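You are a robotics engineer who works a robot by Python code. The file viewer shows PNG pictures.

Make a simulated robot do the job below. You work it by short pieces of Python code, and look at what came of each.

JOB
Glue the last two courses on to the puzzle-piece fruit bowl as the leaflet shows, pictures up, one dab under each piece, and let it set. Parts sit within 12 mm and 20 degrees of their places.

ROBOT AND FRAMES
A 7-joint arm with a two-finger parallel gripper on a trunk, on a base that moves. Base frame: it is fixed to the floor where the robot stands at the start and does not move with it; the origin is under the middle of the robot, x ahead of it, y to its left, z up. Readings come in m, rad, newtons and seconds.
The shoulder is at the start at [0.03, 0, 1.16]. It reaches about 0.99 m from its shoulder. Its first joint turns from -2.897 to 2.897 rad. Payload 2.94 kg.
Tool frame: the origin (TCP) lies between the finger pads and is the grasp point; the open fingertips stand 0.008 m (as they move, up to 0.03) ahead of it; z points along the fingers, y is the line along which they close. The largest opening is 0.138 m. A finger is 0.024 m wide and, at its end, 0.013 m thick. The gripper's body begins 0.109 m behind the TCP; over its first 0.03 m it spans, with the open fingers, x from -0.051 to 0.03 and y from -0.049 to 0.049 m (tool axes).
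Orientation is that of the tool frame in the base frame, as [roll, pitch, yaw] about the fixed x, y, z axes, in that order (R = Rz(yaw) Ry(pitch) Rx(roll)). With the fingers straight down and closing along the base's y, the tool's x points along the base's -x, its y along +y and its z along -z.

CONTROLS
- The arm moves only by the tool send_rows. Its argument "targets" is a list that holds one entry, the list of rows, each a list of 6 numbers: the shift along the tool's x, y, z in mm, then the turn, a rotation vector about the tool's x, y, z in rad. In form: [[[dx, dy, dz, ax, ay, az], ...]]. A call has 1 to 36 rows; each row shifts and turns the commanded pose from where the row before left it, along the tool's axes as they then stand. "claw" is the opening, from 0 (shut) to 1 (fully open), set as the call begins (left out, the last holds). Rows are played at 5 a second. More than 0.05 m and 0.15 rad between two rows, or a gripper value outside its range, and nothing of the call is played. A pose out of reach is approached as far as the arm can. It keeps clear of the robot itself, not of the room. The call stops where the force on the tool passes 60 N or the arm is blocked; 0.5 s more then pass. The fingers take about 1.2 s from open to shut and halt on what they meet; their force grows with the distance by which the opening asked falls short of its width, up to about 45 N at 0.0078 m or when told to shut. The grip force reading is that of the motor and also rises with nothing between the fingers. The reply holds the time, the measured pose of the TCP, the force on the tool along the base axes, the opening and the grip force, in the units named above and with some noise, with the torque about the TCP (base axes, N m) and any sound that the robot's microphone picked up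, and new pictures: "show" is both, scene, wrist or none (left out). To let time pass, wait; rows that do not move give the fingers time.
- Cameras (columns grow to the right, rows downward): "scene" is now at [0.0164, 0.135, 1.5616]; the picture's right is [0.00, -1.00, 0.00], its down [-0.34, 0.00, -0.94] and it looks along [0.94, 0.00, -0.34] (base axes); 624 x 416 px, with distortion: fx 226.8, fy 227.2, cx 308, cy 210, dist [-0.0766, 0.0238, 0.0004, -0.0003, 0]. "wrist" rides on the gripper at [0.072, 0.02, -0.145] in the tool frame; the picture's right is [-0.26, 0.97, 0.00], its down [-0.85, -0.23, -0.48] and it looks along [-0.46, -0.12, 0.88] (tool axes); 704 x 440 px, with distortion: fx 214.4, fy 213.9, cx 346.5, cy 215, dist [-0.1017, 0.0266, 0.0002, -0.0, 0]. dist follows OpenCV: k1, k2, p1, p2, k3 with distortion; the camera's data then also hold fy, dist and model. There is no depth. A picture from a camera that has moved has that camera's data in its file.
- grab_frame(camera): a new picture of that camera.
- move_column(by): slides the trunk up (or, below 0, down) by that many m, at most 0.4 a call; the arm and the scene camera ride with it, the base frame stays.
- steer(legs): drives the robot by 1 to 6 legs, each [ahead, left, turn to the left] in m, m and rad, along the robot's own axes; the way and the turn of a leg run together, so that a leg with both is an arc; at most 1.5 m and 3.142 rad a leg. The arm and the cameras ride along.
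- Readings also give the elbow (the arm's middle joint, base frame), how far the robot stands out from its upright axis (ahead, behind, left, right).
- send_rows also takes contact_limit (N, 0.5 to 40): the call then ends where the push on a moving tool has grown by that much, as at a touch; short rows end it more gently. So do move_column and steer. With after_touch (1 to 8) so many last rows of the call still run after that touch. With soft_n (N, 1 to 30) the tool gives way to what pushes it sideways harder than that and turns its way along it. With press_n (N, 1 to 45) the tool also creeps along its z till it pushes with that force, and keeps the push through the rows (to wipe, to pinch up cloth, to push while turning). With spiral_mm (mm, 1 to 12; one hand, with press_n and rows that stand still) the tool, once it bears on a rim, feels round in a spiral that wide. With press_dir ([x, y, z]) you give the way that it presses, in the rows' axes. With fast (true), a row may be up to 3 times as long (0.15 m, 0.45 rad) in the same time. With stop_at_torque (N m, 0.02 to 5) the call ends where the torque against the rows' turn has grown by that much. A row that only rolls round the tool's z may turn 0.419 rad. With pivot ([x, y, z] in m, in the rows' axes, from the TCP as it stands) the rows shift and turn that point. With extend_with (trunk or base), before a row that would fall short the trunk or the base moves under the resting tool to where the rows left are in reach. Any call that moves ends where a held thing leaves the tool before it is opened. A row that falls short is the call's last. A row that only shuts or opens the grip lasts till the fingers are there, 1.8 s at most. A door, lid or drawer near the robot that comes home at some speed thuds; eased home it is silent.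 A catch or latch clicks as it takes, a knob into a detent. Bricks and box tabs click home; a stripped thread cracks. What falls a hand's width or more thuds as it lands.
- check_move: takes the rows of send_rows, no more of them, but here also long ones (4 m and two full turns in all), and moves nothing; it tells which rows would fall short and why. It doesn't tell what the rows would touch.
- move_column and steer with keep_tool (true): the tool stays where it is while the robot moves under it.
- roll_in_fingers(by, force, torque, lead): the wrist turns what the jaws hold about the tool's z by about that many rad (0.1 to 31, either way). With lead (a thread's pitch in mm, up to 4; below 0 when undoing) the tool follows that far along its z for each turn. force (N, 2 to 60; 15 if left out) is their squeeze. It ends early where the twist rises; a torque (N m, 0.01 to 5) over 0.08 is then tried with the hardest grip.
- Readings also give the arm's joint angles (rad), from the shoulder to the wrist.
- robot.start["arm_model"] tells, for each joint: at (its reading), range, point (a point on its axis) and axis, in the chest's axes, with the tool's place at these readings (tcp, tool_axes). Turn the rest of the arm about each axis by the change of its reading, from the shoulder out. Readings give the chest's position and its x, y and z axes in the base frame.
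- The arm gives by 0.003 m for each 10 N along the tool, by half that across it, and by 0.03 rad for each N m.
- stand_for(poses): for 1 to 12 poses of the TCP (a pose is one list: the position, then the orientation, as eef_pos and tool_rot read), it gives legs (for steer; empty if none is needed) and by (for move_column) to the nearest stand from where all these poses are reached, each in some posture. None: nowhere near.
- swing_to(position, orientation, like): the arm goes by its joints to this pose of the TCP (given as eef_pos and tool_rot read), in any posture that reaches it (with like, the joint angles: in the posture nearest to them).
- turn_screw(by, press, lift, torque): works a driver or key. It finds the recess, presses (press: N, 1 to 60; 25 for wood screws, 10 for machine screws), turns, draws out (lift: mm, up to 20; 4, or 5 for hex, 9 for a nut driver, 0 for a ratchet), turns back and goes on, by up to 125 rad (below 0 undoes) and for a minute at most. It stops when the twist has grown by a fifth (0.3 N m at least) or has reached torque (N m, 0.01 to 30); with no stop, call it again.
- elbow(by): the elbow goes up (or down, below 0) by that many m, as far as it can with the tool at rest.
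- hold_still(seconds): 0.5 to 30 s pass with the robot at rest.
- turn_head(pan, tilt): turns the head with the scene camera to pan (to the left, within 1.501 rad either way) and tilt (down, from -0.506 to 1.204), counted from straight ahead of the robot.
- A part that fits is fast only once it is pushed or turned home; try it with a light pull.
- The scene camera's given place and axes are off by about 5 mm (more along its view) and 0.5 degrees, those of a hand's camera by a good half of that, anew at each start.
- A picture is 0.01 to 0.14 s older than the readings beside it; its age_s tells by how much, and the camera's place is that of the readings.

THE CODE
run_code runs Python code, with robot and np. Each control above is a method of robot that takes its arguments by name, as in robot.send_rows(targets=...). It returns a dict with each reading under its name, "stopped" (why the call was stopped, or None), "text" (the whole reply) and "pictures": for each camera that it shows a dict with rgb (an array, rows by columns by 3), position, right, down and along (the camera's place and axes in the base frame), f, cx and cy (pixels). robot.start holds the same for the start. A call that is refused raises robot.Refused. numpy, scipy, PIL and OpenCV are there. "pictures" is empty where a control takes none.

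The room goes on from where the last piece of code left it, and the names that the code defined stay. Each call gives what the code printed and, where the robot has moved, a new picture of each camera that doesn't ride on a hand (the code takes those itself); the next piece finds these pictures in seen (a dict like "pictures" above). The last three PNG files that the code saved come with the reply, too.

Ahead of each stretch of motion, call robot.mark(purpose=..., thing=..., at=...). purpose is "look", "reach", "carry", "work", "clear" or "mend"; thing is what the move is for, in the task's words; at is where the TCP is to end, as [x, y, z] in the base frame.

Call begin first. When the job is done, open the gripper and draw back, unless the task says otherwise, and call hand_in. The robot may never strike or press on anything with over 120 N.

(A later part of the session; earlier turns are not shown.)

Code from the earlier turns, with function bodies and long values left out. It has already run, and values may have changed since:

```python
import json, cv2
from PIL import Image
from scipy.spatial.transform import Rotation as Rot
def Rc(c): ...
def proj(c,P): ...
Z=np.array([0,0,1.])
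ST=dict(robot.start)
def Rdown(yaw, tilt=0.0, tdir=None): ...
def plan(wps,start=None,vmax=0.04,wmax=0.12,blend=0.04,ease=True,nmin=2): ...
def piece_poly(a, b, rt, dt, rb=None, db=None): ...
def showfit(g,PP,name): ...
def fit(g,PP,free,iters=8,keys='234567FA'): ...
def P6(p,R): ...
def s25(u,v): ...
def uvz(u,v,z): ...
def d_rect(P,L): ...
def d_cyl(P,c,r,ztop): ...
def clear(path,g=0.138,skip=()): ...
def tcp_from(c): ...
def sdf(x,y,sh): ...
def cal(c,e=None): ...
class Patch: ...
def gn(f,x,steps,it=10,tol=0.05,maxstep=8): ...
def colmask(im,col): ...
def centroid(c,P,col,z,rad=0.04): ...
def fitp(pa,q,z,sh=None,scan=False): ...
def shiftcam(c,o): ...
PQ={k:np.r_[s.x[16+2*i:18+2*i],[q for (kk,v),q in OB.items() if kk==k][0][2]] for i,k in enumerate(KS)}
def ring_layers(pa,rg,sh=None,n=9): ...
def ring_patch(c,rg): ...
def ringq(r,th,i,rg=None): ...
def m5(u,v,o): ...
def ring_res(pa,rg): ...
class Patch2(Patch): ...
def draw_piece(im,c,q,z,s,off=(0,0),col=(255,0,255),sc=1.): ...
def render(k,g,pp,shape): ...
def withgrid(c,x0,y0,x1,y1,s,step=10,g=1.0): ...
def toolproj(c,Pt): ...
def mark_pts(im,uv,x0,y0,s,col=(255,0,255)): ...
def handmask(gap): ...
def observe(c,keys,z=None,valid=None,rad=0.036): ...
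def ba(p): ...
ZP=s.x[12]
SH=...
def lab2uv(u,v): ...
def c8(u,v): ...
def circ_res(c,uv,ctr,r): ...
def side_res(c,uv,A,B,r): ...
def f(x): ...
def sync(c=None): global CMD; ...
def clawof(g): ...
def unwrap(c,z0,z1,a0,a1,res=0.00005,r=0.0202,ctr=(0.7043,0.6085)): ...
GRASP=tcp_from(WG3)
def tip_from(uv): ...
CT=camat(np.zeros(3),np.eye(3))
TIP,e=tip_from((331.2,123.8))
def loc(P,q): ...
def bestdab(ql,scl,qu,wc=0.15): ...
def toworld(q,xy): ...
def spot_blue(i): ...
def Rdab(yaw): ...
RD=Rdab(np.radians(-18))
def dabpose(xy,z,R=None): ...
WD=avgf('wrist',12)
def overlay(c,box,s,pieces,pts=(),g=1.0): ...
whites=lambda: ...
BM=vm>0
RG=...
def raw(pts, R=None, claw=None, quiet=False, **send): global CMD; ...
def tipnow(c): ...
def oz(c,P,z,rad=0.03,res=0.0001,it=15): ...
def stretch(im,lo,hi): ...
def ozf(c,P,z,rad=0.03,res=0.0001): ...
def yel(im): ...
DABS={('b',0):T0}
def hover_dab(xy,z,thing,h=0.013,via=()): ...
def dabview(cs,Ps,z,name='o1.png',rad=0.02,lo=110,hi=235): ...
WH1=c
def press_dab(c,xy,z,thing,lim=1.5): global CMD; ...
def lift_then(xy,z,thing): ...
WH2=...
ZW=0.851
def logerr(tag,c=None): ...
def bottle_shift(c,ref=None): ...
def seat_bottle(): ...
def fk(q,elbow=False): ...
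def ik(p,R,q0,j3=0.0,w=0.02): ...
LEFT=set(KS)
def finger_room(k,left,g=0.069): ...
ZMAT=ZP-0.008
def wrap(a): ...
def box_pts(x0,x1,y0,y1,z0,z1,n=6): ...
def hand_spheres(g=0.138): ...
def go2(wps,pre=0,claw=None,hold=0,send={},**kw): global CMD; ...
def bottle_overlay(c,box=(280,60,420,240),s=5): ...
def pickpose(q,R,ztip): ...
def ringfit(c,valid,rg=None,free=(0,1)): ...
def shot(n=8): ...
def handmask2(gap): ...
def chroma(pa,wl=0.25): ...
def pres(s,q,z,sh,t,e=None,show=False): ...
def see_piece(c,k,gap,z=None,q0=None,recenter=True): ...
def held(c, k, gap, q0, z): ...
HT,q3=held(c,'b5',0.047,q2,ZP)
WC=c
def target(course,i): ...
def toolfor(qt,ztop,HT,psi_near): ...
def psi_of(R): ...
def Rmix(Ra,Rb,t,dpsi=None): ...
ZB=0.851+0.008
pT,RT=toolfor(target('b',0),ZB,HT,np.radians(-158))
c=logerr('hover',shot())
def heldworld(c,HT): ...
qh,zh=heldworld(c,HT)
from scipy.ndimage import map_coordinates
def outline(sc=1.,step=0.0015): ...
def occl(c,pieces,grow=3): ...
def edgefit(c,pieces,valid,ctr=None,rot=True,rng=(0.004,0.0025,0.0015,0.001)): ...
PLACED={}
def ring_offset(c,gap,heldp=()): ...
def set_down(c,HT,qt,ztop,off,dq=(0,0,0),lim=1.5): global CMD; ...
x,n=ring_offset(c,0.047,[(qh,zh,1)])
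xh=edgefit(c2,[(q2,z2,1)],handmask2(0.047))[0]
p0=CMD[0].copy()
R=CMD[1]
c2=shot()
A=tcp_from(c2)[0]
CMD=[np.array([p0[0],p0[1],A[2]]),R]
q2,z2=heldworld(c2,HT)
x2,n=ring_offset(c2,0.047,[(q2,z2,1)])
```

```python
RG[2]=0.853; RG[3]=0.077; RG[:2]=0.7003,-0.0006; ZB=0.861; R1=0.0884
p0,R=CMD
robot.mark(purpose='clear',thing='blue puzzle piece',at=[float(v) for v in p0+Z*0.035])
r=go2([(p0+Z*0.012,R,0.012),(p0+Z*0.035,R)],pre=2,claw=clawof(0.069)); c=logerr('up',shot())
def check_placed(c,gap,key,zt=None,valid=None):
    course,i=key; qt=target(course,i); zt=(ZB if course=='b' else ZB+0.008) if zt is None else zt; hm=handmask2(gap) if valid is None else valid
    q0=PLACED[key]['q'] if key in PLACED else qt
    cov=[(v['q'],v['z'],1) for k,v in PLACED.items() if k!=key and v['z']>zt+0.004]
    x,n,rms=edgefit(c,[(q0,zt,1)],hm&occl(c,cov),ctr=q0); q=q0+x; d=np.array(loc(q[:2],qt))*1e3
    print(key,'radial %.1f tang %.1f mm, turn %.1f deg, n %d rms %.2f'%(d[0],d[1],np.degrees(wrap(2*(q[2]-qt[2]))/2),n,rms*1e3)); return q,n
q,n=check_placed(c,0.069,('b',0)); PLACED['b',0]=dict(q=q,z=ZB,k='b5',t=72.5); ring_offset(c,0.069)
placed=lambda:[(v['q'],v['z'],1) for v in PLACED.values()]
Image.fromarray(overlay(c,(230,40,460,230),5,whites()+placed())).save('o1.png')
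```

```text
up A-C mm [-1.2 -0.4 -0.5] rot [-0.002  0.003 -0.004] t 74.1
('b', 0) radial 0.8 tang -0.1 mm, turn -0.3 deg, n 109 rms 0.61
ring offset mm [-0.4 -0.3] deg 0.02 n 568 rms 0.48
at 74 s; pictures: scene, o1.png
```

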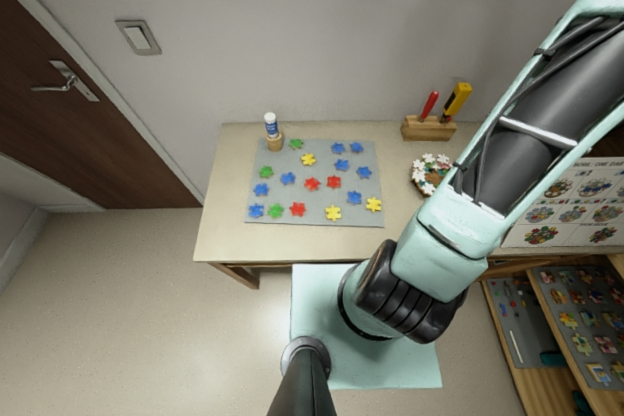

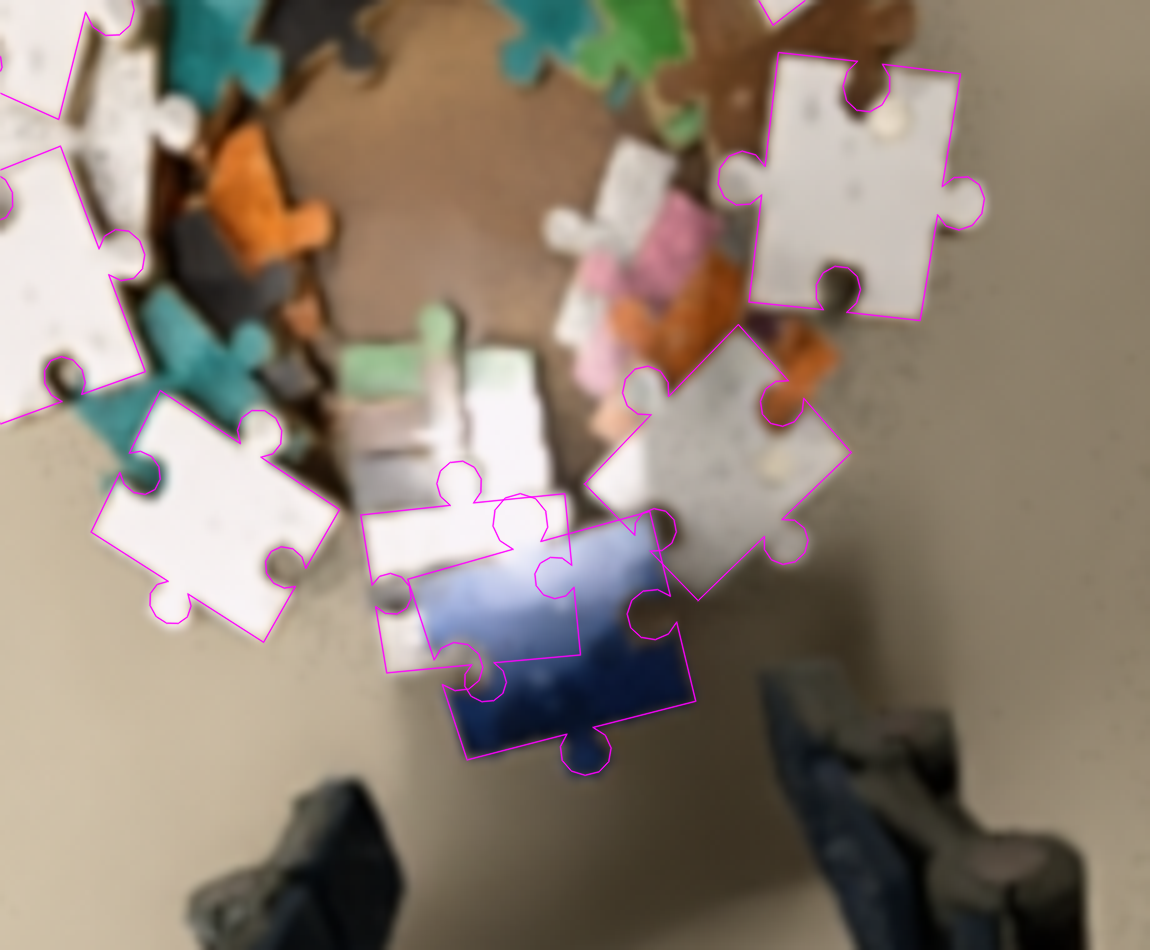

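```python
ZG=ZMAT+0.0277+0.0016; GOPEN=0.069
def locate(c,k,gap):
    hm=handmask2(gap); q0=PQ[k]; q,fill=see_piece(c,k,gap); x,n,rms=edgefit(c,[(q,ZP,1)],hm,ctr=q); print('   edge',(x*[1e3,1e3,57.3]).round(1),n,round(rms*1e3,2))
    good=fill>0.9 and np.linalg.norm(q[:2]-q0[:2])<0.004 and n>50 and np.linalg.norm(x[:2])<0.002
    return q+x*0.6,good
def to_piece(k,psi_near,pre_w=(),claw=None,pre=0,tilt=0.,thing=None):
    q=PQ[k]; psi=psi_near+wrap(2*(q[2]+np.pi/2-psi_near))/2; R=Rdown(psi,tilt); pG_=np.array([q[0],q[1],ZG]); pH=pG_+Z*0.024
    w=list(pre_w); ps,Rs=(w[-1][0],w[-1][1]) if w else CMD
    d=(pH-ps)*[1,1,0]; L=np.linalg.norm(d); u=d/L; top=max(0.915,min(ps[2],1.0))
    dpsi=psi-psi_near_now(Rs)
    a=max(0.,L-0.07)
    w+=[(np.r_[(ps+u*a)[:2],0.915 if L>0.2 else top],Rmix(Rs,R,0.9*a/L+0.05,dpsi)),(pH+Z*0.012,R),(pH,R,0.02)]
    robot.mark(purpose='reach',thing=thing or {'b':'blue','r':'red','g':'green','y':'yellow'}[k[0]]+' puzzle piece',at=[float(v) for v in pG_])
    cl=clear(plan(w),GOPEN); print('clear',cl,'room',finger_room(k,LEFT),'psi',round(np.degrees(psi)))
    assert min(cl.values())>0.01,cl
    r=go2(w,claw=claw,pre=pre); c=logerr('hover '+k,shot()); q,good=locate(c,k,GOPEN); return c,q,good
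def psi_near_now(R):
    # unwrapped yaw, within +-180 deg of the arm's direction
    return 0.1+wrap(psi_of(R)-0.1) if psi_of(R)<np.radians(170) else psi_of(R)-2*np.pi
print(np.degrees(psi_near_now(CMD[1])))
c,q,good=to_piece('b7',np.radians(-45)); print(good,ST['joint angles'])
Image.fromarray(overlay(c,(200,40,500,290),4,[(PQ[k],ZP,1) for k in LEFT if k!='b7']+[(q,ZP,1)])).save('o1.png')
```

```text
-158.9446419243863
clear {'leaf': 0.086, 'wall': 0.24, 'tools': 0.225, 'glue': 0.248} room ('b6', np.float64(17.5)) psi -45
hover b7 A-C mm [ 0.7 -2.  -0.5] rot [-0.003 -0.002  0.001] t 78.5
b7 seen-map [ 0.4 -0.4  1.2] cost 1.53 frac 0.99 colour fill 1.00
   edge [-0.5  0.4 -0.1] 118 0.71
True [0.185, 0.674, 0.035, 1.95, -0.051, 0.52, 0.942]
code25:18: RuntimeWarning: invalid value encountered in cast
  uv=(proj(cal(c),np.c_[P,np.full(len(P),z)])-off+.5)*s-.5; cv2.polylines(im,[np.round(uv*16).astype(np.int32)],True,col,1,cv2.LINE_AA,4)
at 78 s; pictures: scene, o1.png
```

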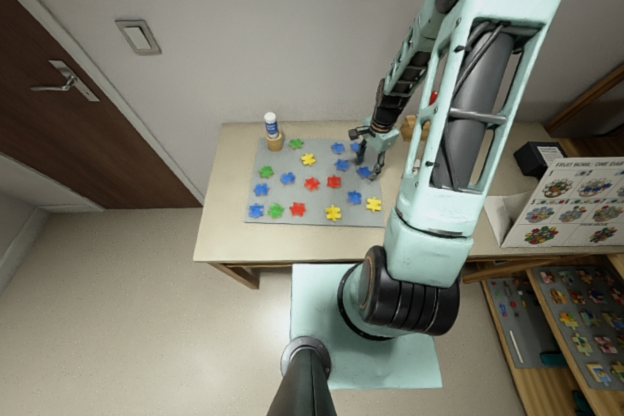

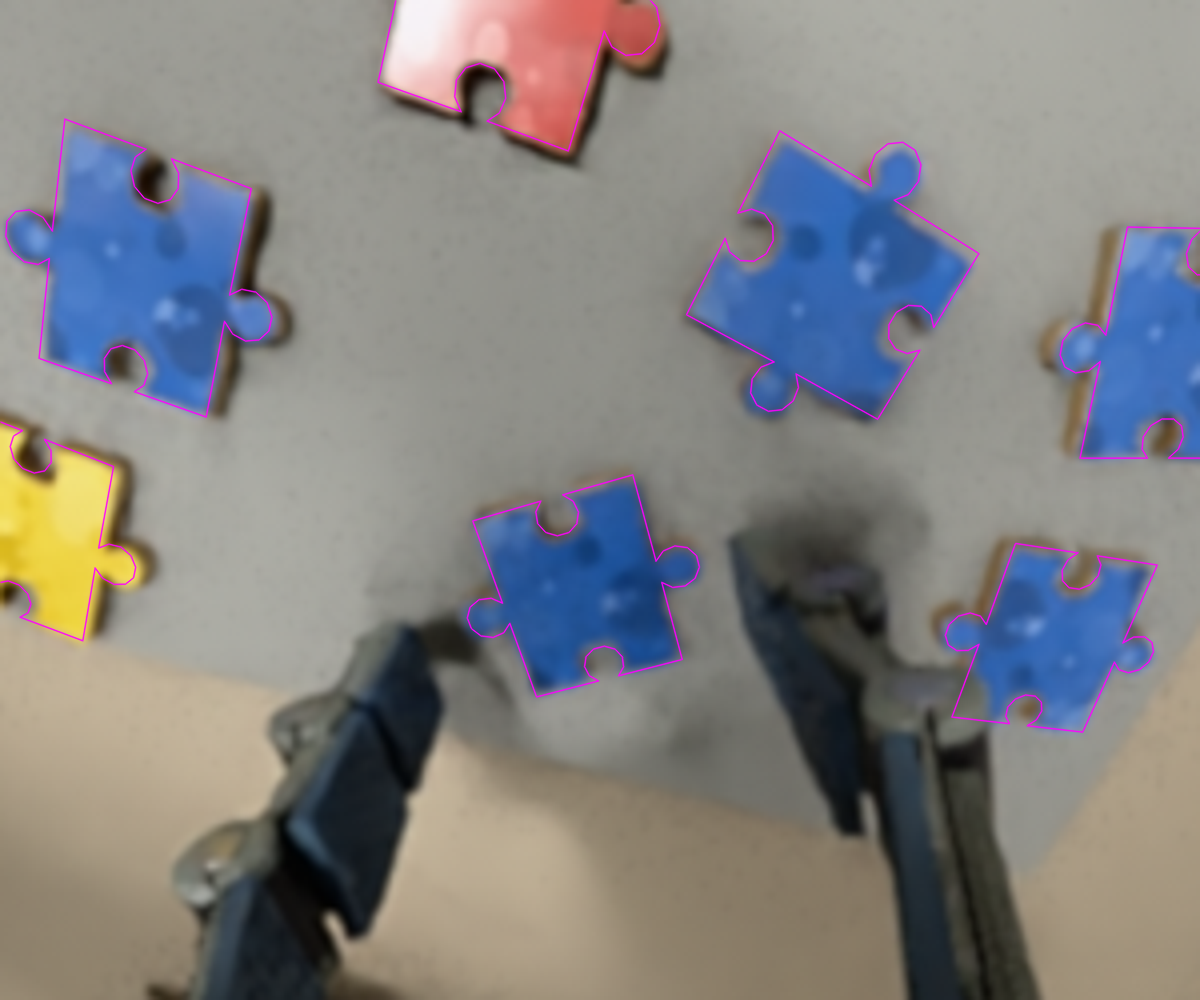

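```python
import warnings; warnings.filterwarnings('ignore')
def grasp(c,k,q,R=None,gclose=0.053,shift=(0,0,0)):
    global CMD
    PQ[k]=q.copy(); A=tcp_from(c)[0]; e=A-CMD[0]; p0=CMD[0].copy()
    if R is None:
        psi=psi_of(CMD[1]); R=Rdown(psi+wrap(2*(q[2]+np.pi/2-psi))/2)
    pg=np.array([q[0],q[1],ZG])+shift; p1=pg-0.6*e
    pts=[p0+(p1-p0)*[a,a,b] for a,b in((0.5,0.2),(0.9,0.4),(1,0.6),(1,0.78),(1,0.92),(1,1))]
    r=raw(pts,R=R,contact_limit=4,quiet=True); c=shot(4); A=tcp_from(c)[0]; e=A-pg
    print('down A-goal',(e*1e3).round(1),r['stopped'] and r['stopped'][:18],'F',r['ft_force'])
    if r['stopped']:
        CMD=[np.array([p1[0],p1[1],A[2]]),R]
        if e[2]>0.003: return None
    d=np.zeros(3)
    if e[2]>0.0012 or e[2]<-0.0008: d[2]=-e[2]
    p2=CMD[0]+d
    r=raw([p2]*4,claw=clawof(gclose),quiet=True); c=shot(); A=tcp_from(c)[0]; g=r['finger_gap']
    print('closed A-goal',((A-pg)*1e3).round(1),'gap',g,'grip',r['grip_force'],'F',r['ft_force'],'t',r['time_s'])
    p,Rt=tcp_from(c); yv=Rt[:2,1]; q0=q.copy(); q0[:2]-=yv*((q[:2]-(p+Rt[:,2]*0.02)[:2])@yv)
    x,n,rms=edgefit(c,[(q0,ZP,1)],handmask2(g),ctr=q0); q1=q0+x; print('   in hand',(x*[1e3,1e3,57.3]).round(1),n,round(rms*1e3,2))
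    T=np.eye(4); T[:3,:3]=Rt.T@Rot.from_euler('z',q1[2]).as_matrix(); T[:3,3]=Rt.T@(np.array([q1[0],q1[1],ZP])-p); print('   HT',(T[:3,3]*1e3).round(1))
    LEFT.discard(k); return c,T,g,q1
c,HT,g,q1=grasp(c,'b7',q)
Image.fromarray(overlay(c,(260,110,440,260),5,[(q1,ZP,1)])).save('o1.png')
```

```text
down A-goal [-0.9  1.1 -0.6] None F [-0.1, 0.0, 0.8]
closed A-goal [-0.9  1.2 -0.6] gap 0.0576 grip 17.1 F [-0.5, 0.5, 0.4] t 81.4
   in hand [-0.3  1.4 -1.2] 110 0.76
   HT [-0.2  0.8 20.7]
at 81 s; pictures: scene, o1.png
```

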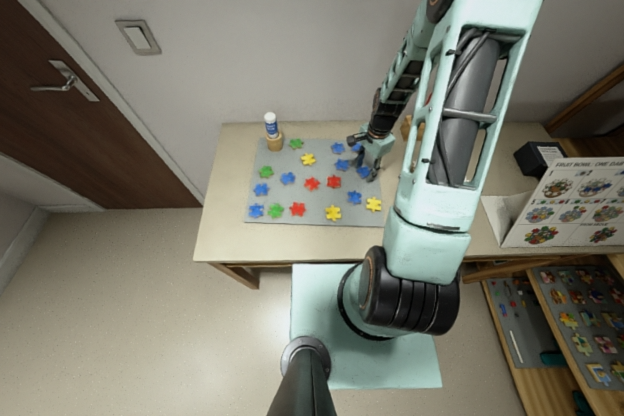

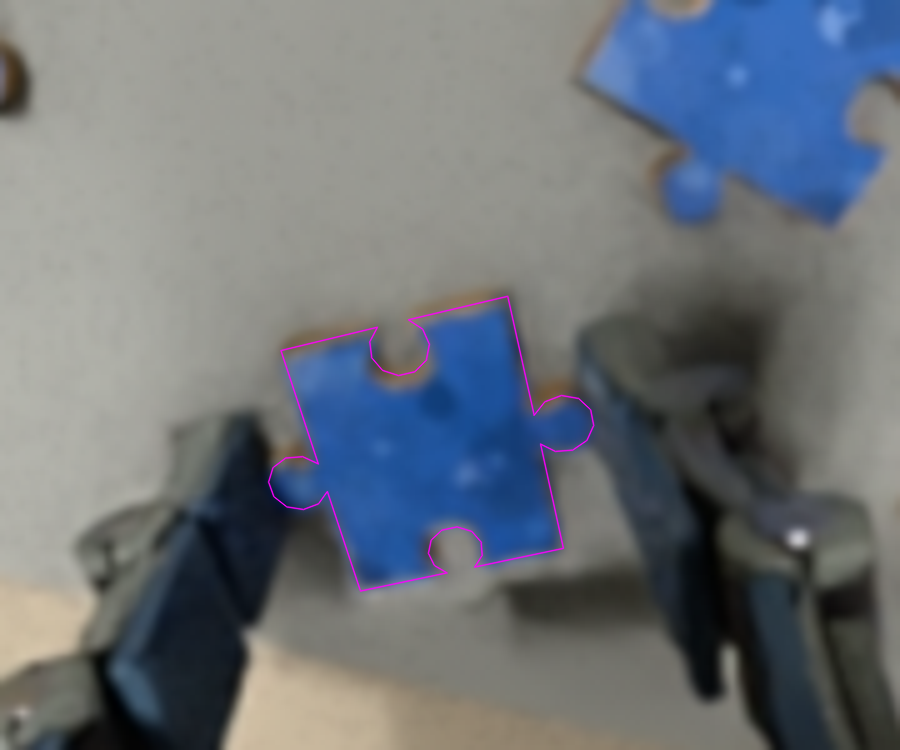

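```python
NAME={'b':'blue','r':'red','g':'green','y':'yellow'}
def carry(k,HT,key,psi_near,thing,g=0.0576,lift_dir=(0,0,0)):
    zt=ZB if key[0]=='b' else ZB+0.008; qt=target(*key); pT,RT=toolfor(qt,zt,HT,psi_near); p0,R0_=CMD
    ps=psi_near_now(R0_); pe=psi_near+wrap(psi_of(RT)-psi_near); dpsi=pe-ps
    d=(pT-p0)*[1,1,0]; L=np.linalg.norm(d); u=d/L; zc=pT[2]+0.032; ld=np.array(lift_dir,float)
    w=[(p0+Z*0.018+ld*0.1,R0_,0.018),(np.r_[(p0+(u*0.05 if not ld.any() else ld))[:2],zc-0.012],Rmix(R0_,RT,0.12,dpsi)),(np.r_[(p0+u*(L-0.04))[:2],zc+0.004],Rmix(R0_,RT,0.95,dpsi)),(pT+Z*0.024,RT),(pT+Z*0.013,RT,0.02)]
    cl=clear(plan(w),g); print('clear',cl,clear([(pT,RT)],GOPEN)['leaf'],'psi',round(np.degrees(pe))); assert min(cl.values())>0.006,cl
    robot.mark(purpose='carry',thing=thing,at=[float(v) for v in pT])
    r=go2(w); c=logerr('hover',shot()); print('gap',r['finger_gap'],'joints',r['joint angles'])
    qh,zh=heldworld(c,HT); xh,n,rms=edgefit(c,[(qh,zh,1)],handmask2(g),ctr=qh); print('   held',(xh*[1e3,1e3,57.3]).round(1),n,round(rms*1e3,2))
    x,nr=ring_offset(c,g,[(qh,zh,1)])
    good=abs(r['finger_gap']-g)<0.002 and n>45 and np.linalg.norm(xh[:2])<0.0025 and abs(xh[2])<0.06 and nr>60 and np.linalg.norm(x[:2])<0.004
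    return c,qh,zh,xh,x,good
c,qh,zh,xh,x,good=carry('b7',HT,('b',1),np.radians(-29),'blue puzzle piece, step 2, second place'); print(good)
Image.fromarray(overlay(c,(200,30,520,290),4,whites()+placed()+[(qh+xh,zh,1)],[[*DABS['b',i][:2],0.853] for i in range(3)])).save('o1.png')
```

```text
clear {'leaf': 0.04, 'wall': 0.24, 'tools': 0.196, 'glue': 0.243} 0.04 psi -27
hover A-C mm [-0.1 -0.8 -0.1] rot [-0.007 -0.001 -0.001] t 84.3
gap 0.0576 joints [0.913, 0.733, 0.108, 1.686, -0.12, 0.721, -0.002]
   held [ 0.3 -0.5  0.4] 110 0.59
ring offset mm [-0.7 -0.1] deg 0.09 n 507 rms 0.6
True
at 84 s; pictures: scene, o1.png
```

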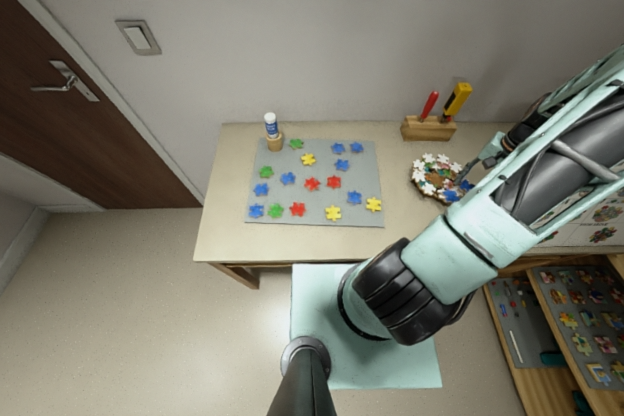

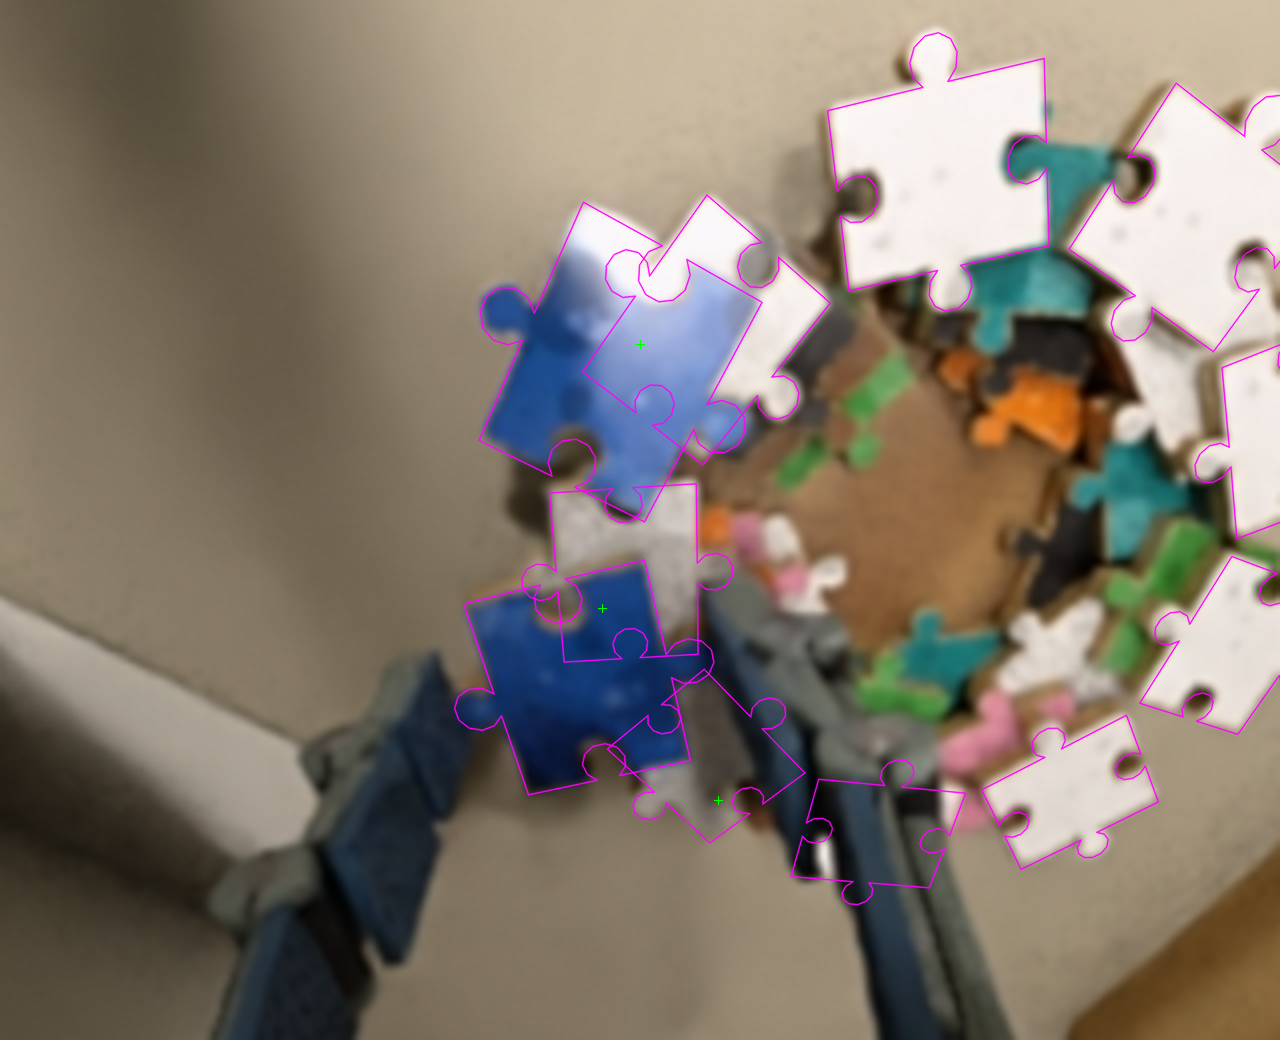

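```python
def place(c,k,HT,key,x,xh,thing,g=0.0576):
    zt=ZB if key[0]=='b' else ZB+0.008; qt=target(*key)
    robot.mark(purpose='carry',thing=thing+', on to its dab',at=[float(v) for v in CMD[0]-Z*0.013])
    c2,ok=set_down(c,HT,qt,zt,x,xh,lim=2.0); q2,z2=heldworld(c2,HT)
    x2,n=ring_offset(c2,g,[(q2,z2,1)]); xh2,n2,_=edgefit(c2,[(q2,z2,1)],handmask2(g),ctr=q2); q=q2+xh2; q[:2]-=x2[:2]
    d=np.array(loc(q[:2],qt))*1e3; print(key,'radial %.1f tang %.1f turn %.1f dz %.1f'%(d[0],d[1],np.degrees(wrap(2*(q[2]-qt[2]))/2),(z2-zt)*1e3))
    ok=ok and abs(z2-zt)<0.0025 and np.hypot(*d)<4 and d[0]<2.8
    if ok: PLACED[key]=dict(q=q,z=zt,k=k,t=ST['time_s'])
    return c2,ok
def rise():
    p0,R=CMD; robot.mark(purpose='clear',thing='puzzle piece',at=[float(v) for v in p0+Z*0.035])
    return [(p0+Z*0.014,R,0.014),(p0+Z*0.036,R)]
def release():
    w=rise(); r=go2(w[:1],pre=2,claw=clawof(GOPEN),ease=False); return w[1:]
c2,ok=place(c,'b7',HT,('b',1),x,xh,'blue puzzle piece, step 2, second place')
if ok:
    c,q,good=to_piece('b6',np.radians(4),pre_w=rise(),pre=2,claw=clawof(GOPEN)); print(good,ST['joint angles'])
    Image.fromarray(overlay(c,(200,40,500,290),3,[(PQ[k],ZP,1) for k in LEFT if k!='b6']+[(q,ZP,1)])).save('o1.png')
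```

```text
down stopped in row 10: corr [-1.   1.1] -0.2 top z 0.8606 F [-0.4, 0.9, -0.2] t 86.7
ring offset mm [-0.6  0.2] deg 0.11 n 510 rms 0.57
('b', 1) radial 0.1 tang 0.5 turn 0.4 dz -0.4
clear {'leaf': 0.04, 'wall': 0.218, 'tools': 0.204, 'glue': 0.169} room ('b8', np.float64(31.5)) psi 4
hover b6 A-C mm [ 0.1 -0.5 -0.9] rot [-0.004  0.004  0.   ] t 90.8
b6 seen-map [-0.7 -0.8 -1.3] cost 1.64 frac 0.99 colour fill 1.00
   edge [-0.9 -0.4 -0.6] 118 0.83
True [0.154, 0.733, 0.22, 1.847, -0.269, 0.593, 0.433]
at 91 s; pictures: scene, o1.png
```

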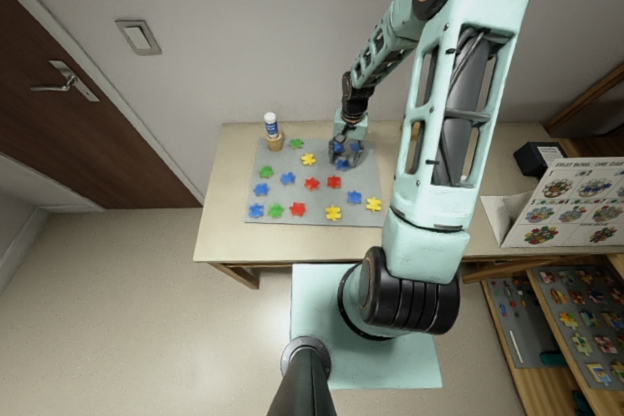

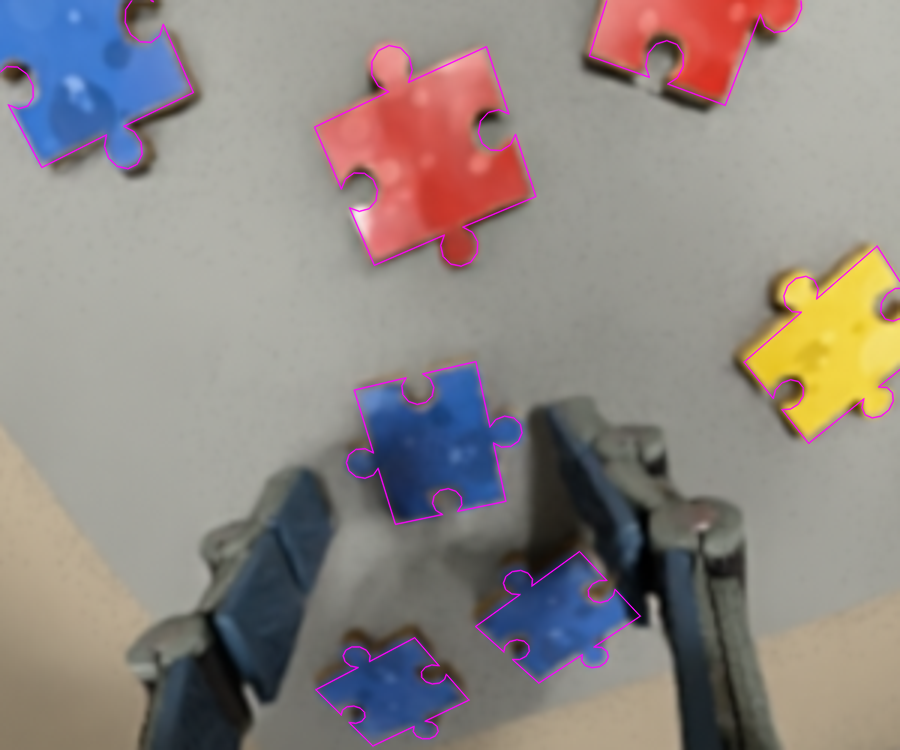

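```python
c,HT,g,q1=grasp(c,'b6',q)
assert abs(g-0.0576)<0.0015
c,qh,zh,xh,x,good=carry('b6',HT,('b',2),np.radians(11),'blue puzzle piece, step 2, third place'); print(good)
for key in PLACED: check_placed(c,0.0576,key,valid=handmask2(0.0576)&occl(c,[(qh,zh,1)]))
Image.fromarray(overlay(c,(200,0,520,260),3,whites()+placed()+[(qh+xh,zh,1)])).save('o1.png')
```

```text
down A-goal [-0.5  0.9  0.9] None F [0.4, 0.1, -0.2]
closed A-goal [0.5 1.5 0.7] gap 0.0574 grip 17.8 F [-0.1, -0.7, 0.9] t 93.5
   in hand [0.1 0.2 0.1] 112 0.65
   HT [ 0.4  0.2 22. ]
clear {'leaf': 0.05, 'wall': 0.219, 'tools': 0.168, 'glue': 0.174} 0.05 psi 11
hover A-C mm [ 1.9 -0.9  0.8] rot [-0.002  0.001 -0.002] t 97.2
gap 0.0574 joints [0.963, 0.878, 0.278, 1.417, -0.283, 0.885, -0.539]
   held [0.4 0.2 0.1] 112 0.67
ring offset mm [-0.6  0.3] deg 0.05 n 457 rms 0.44
True
('b', 0) radial 1.1 tang -0.7 mm, turn 0.3 deg, n 119 rms 0.48
('b', 1) radial 0.8 tang -0.3 mm, turn 0.6 deg, n 118 rms 0.61
at 97 s; pictures: scene, o1.png
```

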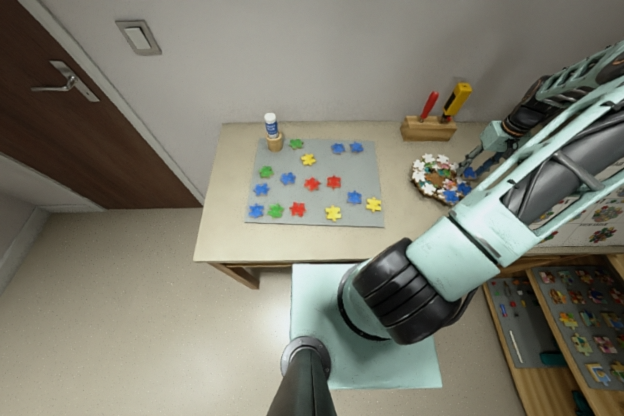

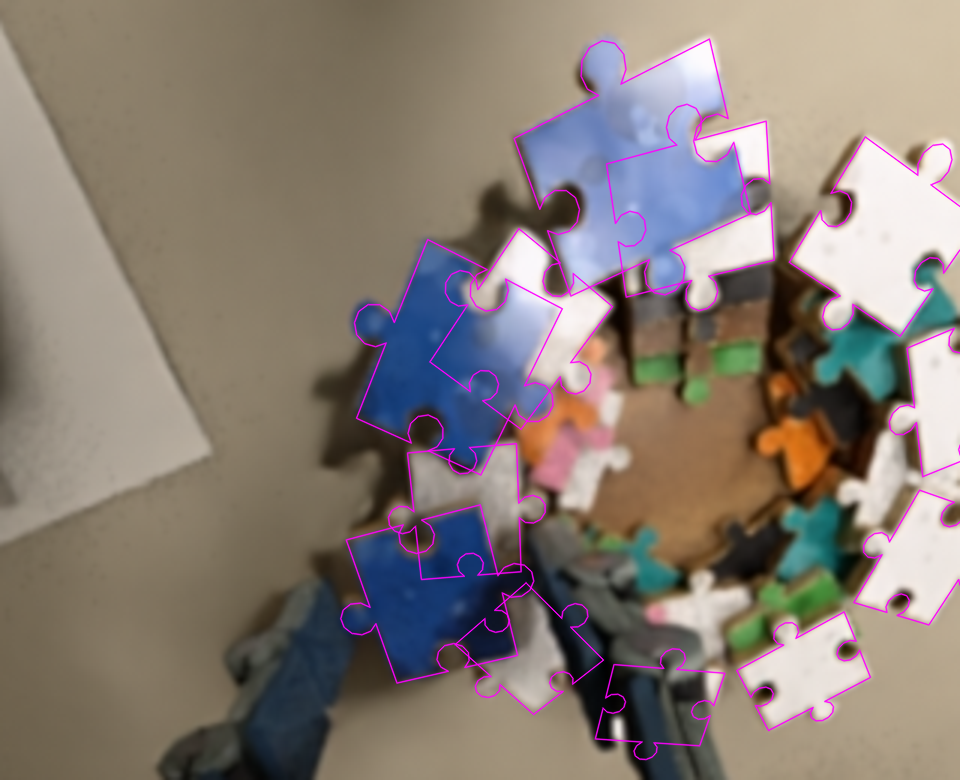

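```python
BOT=np.array([0.7043,0.6085]); RGL=Rdown(np.radians(25),0.2)
def bottle_fit(c,gap):
    # circle fit of the bottle's white top face
    cc=cal(c); x=BOT.copy(); hm=handmask2(gap); a=np.linspace(0,2*np.pi,48,endpoint=False); N=np.c_[np.cos(a),np.sin(a)]
    for rg in(0.006,0.003,0.002):
        t=np.linspace(-0.008,0.008,65); Q=x+N[:,None,:]*(0.0192+t)[None,:,None]; uv=proj(cc,np.c_[Q.reshape(-1,2),np.full(Q.size//2,0.9554)]).reshape(48,-1,2)
        pr=map_coordinates(c['f32'][...,2],[uv[...,1],uv[...,0]],order=1,mode='nearest'); g=pr[:,:-4]-pr[:,4:]; tt=t[2:-2]; j=(g*np.exp(-0.5*(tt/rg)**2)).argmax(1); d=tt[j]
        w=np.clip(g[np.arange(48),j]/10,0,1)*hm[uv[:,32,1].round().astype(int).clip(0,439),uv[:,32,0].round().astype(int).clip(0,703)]; J=np.c_[N,np.ones(48)]; dx=np.zeros(3)
        for _ in range(5): w2_=w/(1+((d-J@dx)/0.0008)**2); dx=np.linalg.solve(J.T@(J*w2_[:,None])+np.diag([1e-3,1e-3,2]),J.T@(d*w2_))
        x=x+dx[:2]
    print('bottle top-BOT mm',((x-BOT)*1e3).round(1),'r',round(19.2+dx[2]*1e3,1),'n',int((w>0.3).sum())); return x
def to_bottle(pre_w,pre=2):
    pg=np.r_[BOT,0.919]-0.011*RGL[:,2]; pp=pg-0.075*RGL[:,2]; ps,Rs=pre_w[-1][:2]; dpsi=np.radians(25)-psi_near_now(Rs)
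    w=list(pre_w)+[(np.array([0.69,0.47,1.012]),Rmix(Rs,RGL,0.85,dpsi)),(pp+[0,0,0.006],RGL),(pp,RGL,0.02)]
    cl=clear(plan(w),GOPEN); print('clear',cl); assert min(cl.values())>0.01
    robot.mark(purpose='reach',thing='glue bottle',at=[float(v) for v in pg])
    r=go2(w,pre=pre,claw=clawof(GOPEN)); c=logerr('pre-bottle',shot()); print(r['joint angles']); return c,bottle_fit(c,GOPEN)
c2,ok=place(c,'b6',HT,('b',2),x,xh,'blue puzzle piece, step 2, third place')
if ok:
    c,b=to_bottle(rise()); Image.fromarray(bottle_overlay(c,(270,50,430,240))).save('o1.png')
```

```text
down stopped in row 13: corr [-2.1  0.7] 0.0 top z 0.8610 F [0.2, 0.8, -0.2] t 100.2
ring offset mm [-0.6  0.6] deg 0.18 n 449 rms 0.46
('b', 2) radial -0.1 tang 0.1 turn -0.3 dz 0.0
clear {'leaf': 0.049, 'wall': 0.169, 'tools': 0.171, 'glue': 0.024}
pre-bottle A-C mm [-1.3 -0.2 -1. ] rot [-0.008  0.002 -0.002] t 105.6
[-0.206, 0.695, 0.387, 1.461, -0.407, 0.874, 0.553]
bottle top-BOT mm [-0.5  1.7] r 19.3 n 41
at 106 s; pictures: scene, o1.png
```

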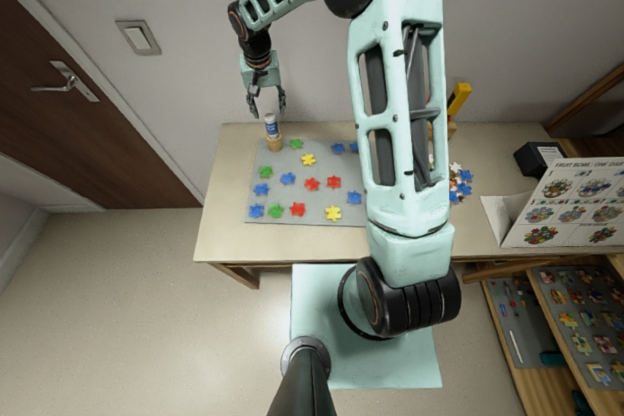

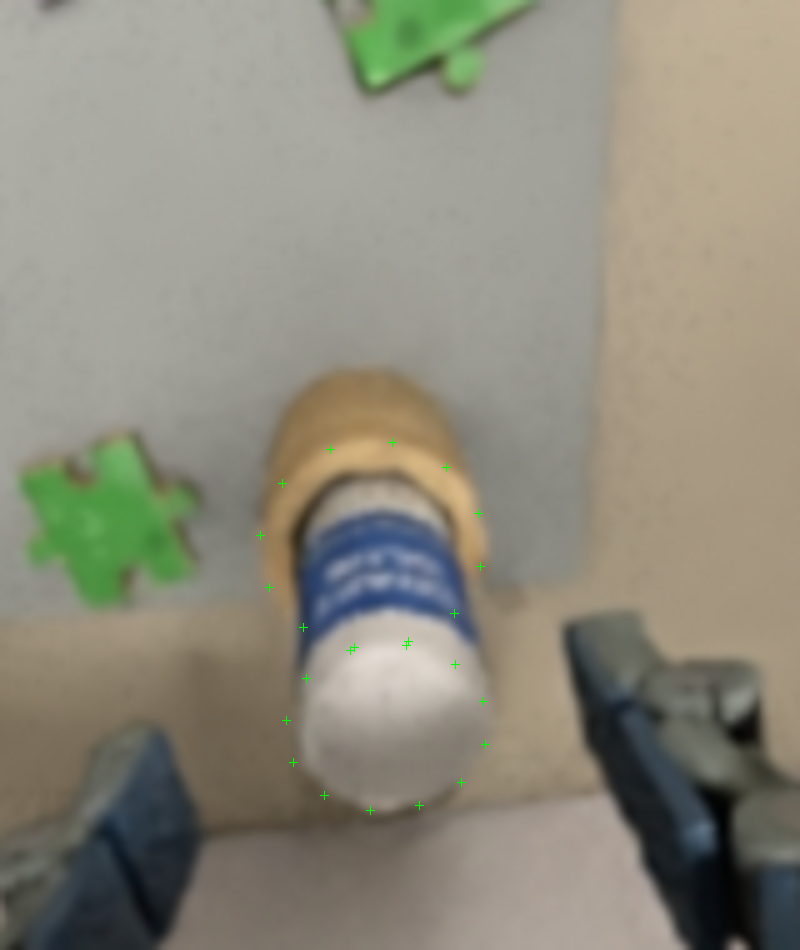

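```python
def take_bottle(c,b):
    global GRASP,TIP,CMD,CUPXY,WBREF
    e=tcp_from(c)[0]-CMD[0]; pg=np.r_[b,0.919]-0.011*RGL[:,2]; p1=pg-0.5*e
    robot.mark(purpose='reach',thing='glue bottle',at=[float(v) for v in pg])
    go2([(p1-0.04*RGL[:,2],RGL),(p1,RGL)],vmax=0.022); c=shot(3); e=tcp_from(c)[0]-pg; print('A-goal',(e*1e3).round(1))
    ey=RGL[:,1]*(e@RGL[:,1]); p2=CMD[0]-(ey if np.linalg.norm(ey)>0.0012 else 0)
    r=raw([p2]*5,claw=clawof(0.0373),quiet=True); c=shot(); GRASP=tcp_from(c); pg_,Rg=GRASP; print('gap',r['finger_gap'],'grip',r['grip_force'],'F',r['ft_force'],'A-goal',((pg_-pg)*1e3).round(1))
    assert 0.038<r['finger_gap']<0.0415 and r['grip_force']>4
    TIP=Rg.T@(np.r_[b,0.8185]-pg_); print('TIP',TIP); TIP[1]=0.5*TIP[1]; WBREF=c; CUPXY=b.copy()
    return c
def Rdab(yaw): return Rot.from_euler('z',yaw-psi_of(GRASP[1])).as_matrix()@GRASP[1]
def carry_bottle(xy,z,thing):
    global RD
    RD=Rdab(np.radians(-12)); p0,R0_=CMD; p=dabpose(xy,z+0.013)
    d=(p-p0)*[1,1,0]; L=np.linalg.norm(d); u=d/L
    w=[(p0+Z*0.06,R0_,0.022),(p0+Z*0.085,R0_),(p0+u*0.12+Z*0.088,Rmix(R0_,RD,0.2)),(np.r_[(p-u*0.05)[:2],p[2]+0.022],RD),(p+Z*0.008,RD),(p,RD,0.02)]
    cl=clear(plan(w),0.04,skip=('glue',)); print('clear',cl); assert min(cl.values())>0.02
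    robot.mark(purpose='carry',thing=thing,at=[float(v) for v in p])
    r=go2(w); c=logerr('hover',shot(12)); print('gap',r['finger_gap'],'shift px',bottle_shift(c,WBREF),r['joint angles']); return c
def bottle_mask(c):
    p,R=np.zeros(3),np.eye(3); ax_=GRASP[1].T@Z; t=np.linspace(0,2*np.pi,20); e1=np.cross(ax_,[0,1,0]); e1/=np.linalg.norm(e1); e2=np.cross(ax_,e1)
    pts=np.concatenate([TIP+ax_*h+r_*(np.outer(np.cos(t),e1)+np.outer(np.sin(t),e2)) for h,r_ in((0,0.003),(0.03,0.023),(0.138,0.023))])
    m=handmask2(0.04).astype(np.uint8); cv2.fillConvexPoly(m,cv2.convexHull(np.round(proj(cal(CT),pts)).astype(np.int32)),0); return m>0
def ring_offset_b(c):
    x,n,rms=edgefit(c,whites(),bottle_mask(c)&occl(c,placed()),ctr=RG); print('ring offset mm',(x[:2]*1e3).round(1),'n',n,'rms',round(rms*1e3,2)); return x
def spot_blue(i): return toworld(ringq(RG[3],RG[4],i),(0.0085,0.0085))
take_bottle(c,b)
c=carry_bottle(spot_blue(3),ZW,'glue bottle, to the first place of step 3'); x=ring_offset_b(c)
Image.fromarray(overlay(c,(200,0,520,260),3,whites()+placed(),[[*spot_blue(i),0.853] for i in(3,4,5)]+[tipnow(c)])).save('o1.png')
```

```text
A-goal [ 2.5 -0.1 -0.6]
gap 0.0395 grip 6.4 F [-0.3, 0.6, 0.1] A-goal [ 2.5 -0.3 -0.4]
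TIP [0.0216 0.0014 0.1088]
clear {'leaf': 0.098, 'wall': 0.154, 'tools': 0.149}
hover A-C mm [ 1.6  0.4 -0.3] rot [-0.004 -0.001  0.004] t 113.7
gap 0.0395 shift px [-0.3372 -0.036 ] [0.878, 0.693, 0.211, 1.517, -0.129, 0.752, -0.176]
ring offset mm [-0.6  0.5] n 454 rms 0.59
at 114 s; pictures: scene, o1.png
```

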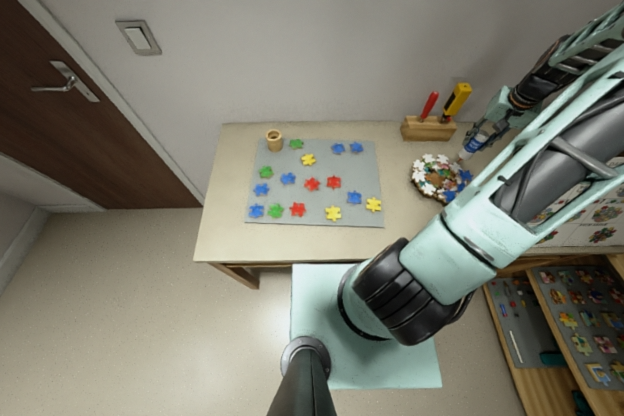

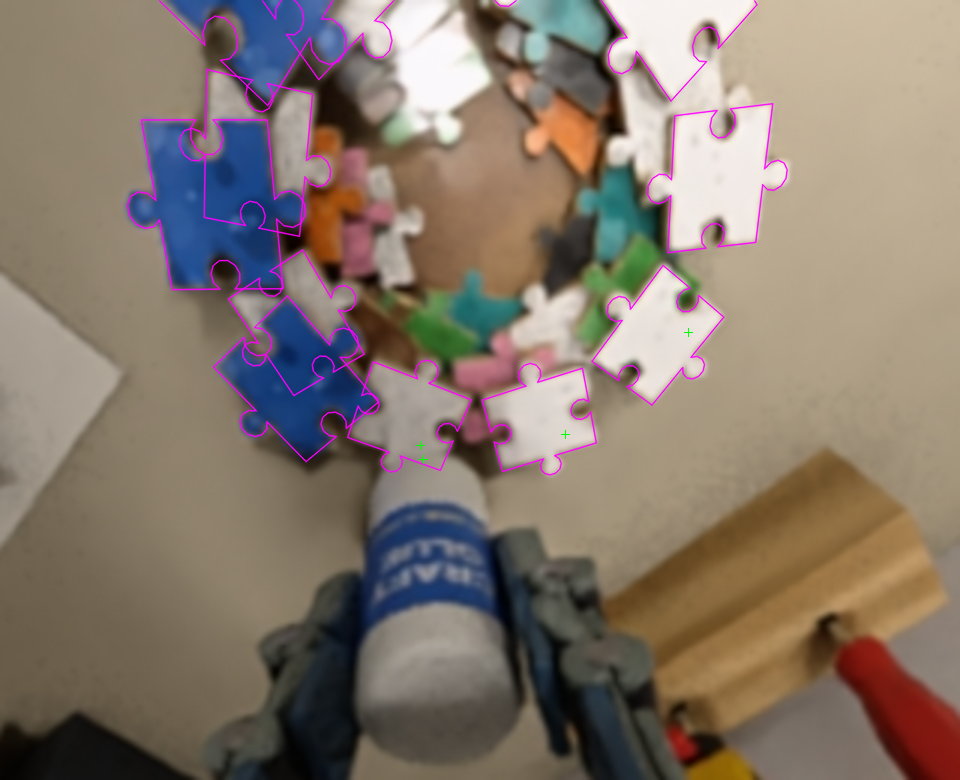

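```python
def press_dab(c,xy,z,thing,lim=1.5):
    global CMD
    p0=CMD[0].copy(); R=CMD[1]; e=tcp_from(c)[0]-p0; T=tipnow(c)
    d=np.r_[xy-T[:2]+0.4*e[:2],0]; h=T[2]-z-0.003+0.5*min(0,-e[2]); p1=p0+d-Z*h
    pts=[p0+d*a-Z*h*b for a,b in((0.6,0.4),(1,0.75),(1,1))]+[p1-Z*0.0006*(k+1) for k in range(18)]
    robot.mark(purpose='work',thing=thing,at=[float(v) for v in dabpose(xy,z)])
    r=raw(pts,contact_limit=lim,quiet=True); c=shot(2); A=tcp_from(c)[0]; T=tipnow(c); CMD=[np.array([p1[0],p1[1],A[2]]),R]
    print('dab',(r['stopped'] or 'NO TOUCH')[:18],'F',r['ft_force'],'tip-want mm',((T-[*xy,z])*1e3).round(1),'t',r['time_s'])
    return T,bool(r['stopped']) and abs(T[2]-z)<0.004
def lift_then(xy,z,thing):
    p=CMD[0].copy(); q=dabpose(xy,z+0.013); mid=(p+q)/2; mid[2]=max(p[2]+0.021,q[2]+0.007)
    robot.mark(purpose='carry',thing=thing,at=[float(v) for v in q])
    go2([(p+Z*0.016,RD,0.012),(mid,RD),(q,RD)],vmax=0.03); return logerr('hover',shot(12))
def dabview(cs,Ps,z,name='o1.png',rad=0.025):
    a=[]
    for c,P in zip(cs,Ps):
        im=oz(c,P,z,rad,res=rad/190,it=10); hi=np.percentile(im,97); im=stretch(im,hi*0.35 if z<0.856 else 0,hi*1.08); cv2.drawMarker(im,(190,190),(0,255,0),cv2.MARKER_CROSS,7,1); a.append(im)
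    Image.fromarray(np.hstack(a)).save(name)
T,ok=press_dab(c,spot_blue(3)+x[:2],ZW,'dab of glue, step 3, first place'); DABS['b',3]=T; cprev=c
if ok:
    c=lift_then(spot_blue(4),ZW,'glue bottle, to the second place of step 3'); x=ring_offset_b(c)
    dabview([cprev,c],[T,T],0.853)
```

```text
dab stopped in row 11: F [-0.6, -0.6, -0.6] tip-want mm [-0.1 -1.6 -2. ] t 116.4
hover A-C mm [ 1.2 -0.3  1.4] rot [0.001 0.003 0.002] t 117.8
ring offset mm [-0.9  0.4] n 460 rms 0.69
at 118 s; pictures: scene, o1.png
```

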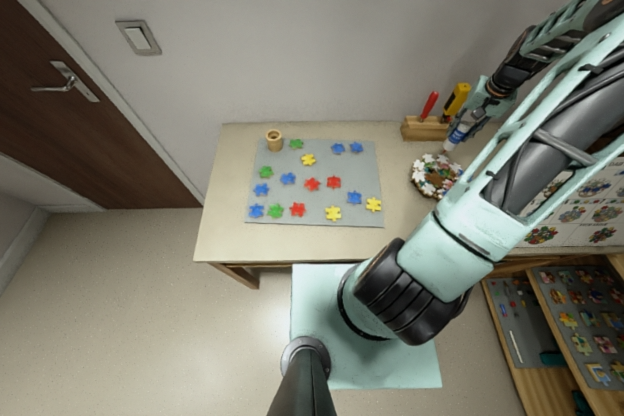

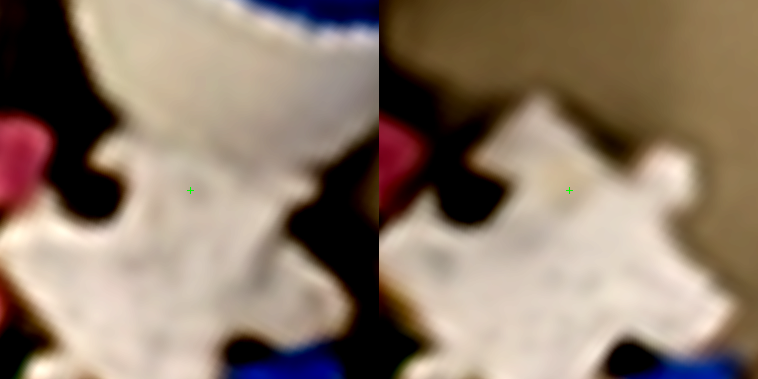

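```python
def dabscore(c,P,z):
    im=ozf(c,P,z+0.0005,0.008,0.00025); y=((im[...,0]+im[...,1])/2-im[...,2])/im.mean(-1)*100; n=y.shape[0]; yy,xx=np.mgrid[:n,:n]-n/2; rr=np.hypot(xx,yy)*0.25
    ys=cv2.GaussianBlur(y,(0,0),4); ys[rr>3.5]=-99; i=np.unravel_index(ys.argmax(),ys.shape)
    return round(float(ys.max()),1),round(float(np.percentile(y[(rr>5)&(rr<8)],30)),1),(round(-(i[0]-n/2)*0.25,1),round(-(i[1]-n/2)*0.25,1))
print('before',dabscore(cprev,T,0.853),'after',dabscore(c,T,0.853),'ref',dabscore(WH2,DABS['b',1],0.853))
T,ok=press_dab(c,spot_blue(4)+x[:2],ZW,'dab of glue, step 3, second place'); DABS['b',4]=T; assert ok
c=lift_then(spot_blue(5),ZW,'glue bottle, to the third place of step 3'); x=ring_offset_b(c); c45=c; print(dabscore(c,T,0.853))
T,ok=press_dab(c,spot_blue(5)+x[:2],ZW,'dab of glue, step 3, third place'); DABS['b',5]=T; assert ok
def leave_dab():
    p=CMD[0].copy(); robot.mark(purpose='carry',thing='glue bottle, back to its cup',at=[float(v) for v in GRASP[0]])
    go2([(p+Z*0.016,RD,0.012),(p+[-0.0,0.045,0.03],RD)]); return logerr('lift',shot(12))
c=leave_dab(); print([dabscore(c,DABS['b',i],0.853) for i in(3,4,5)])
dabview([c45,c45,c],[DABS['b',i] for i in(3,4,5)],0.853)
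```

```text
before (9.2, 8.5, (np.float64(-1.4), np.float64(3.1))) after (13.3, 7.1, (np.float64(1.1), np.float64(0.9))) ref (15.4, 6.2, (np.float64(-1.1), np.float64(-1.4)))
dab stopped in row 12: F [0.5, 0.0, 1.1] tip-want mm [ 0.2  0.7 -1. ] t 120.7
hover A-C mm [ 1.8 -0.4 -0.8] rot [-0.001  0.001  0.002] t 122.1
ring offset mm [ 0.2 -0.2] n 608 rms 0.47
(14.5, 7.6, (np.float64(3.1), np.float64(-0.6)))
dab stopped in row 13: F [0.8, 0.6, 0.1] tip-want mm [ 0.2  1.  -1.3] t 125.2
lift A-C mm [2.  0.8 0.5] rot [0.002 0.001 0.002] t 126.7
[(12.2, 6.2, (np.float64(2.6), np.float64(-2.1))), (10.6, 6.1, (np.float64(3.4), np.float64(-0.6))), (12.1, 6.0, (np.float64(3.4), np.float64(0.9)))]
at 127 s; pictures: scene, o1.png
```

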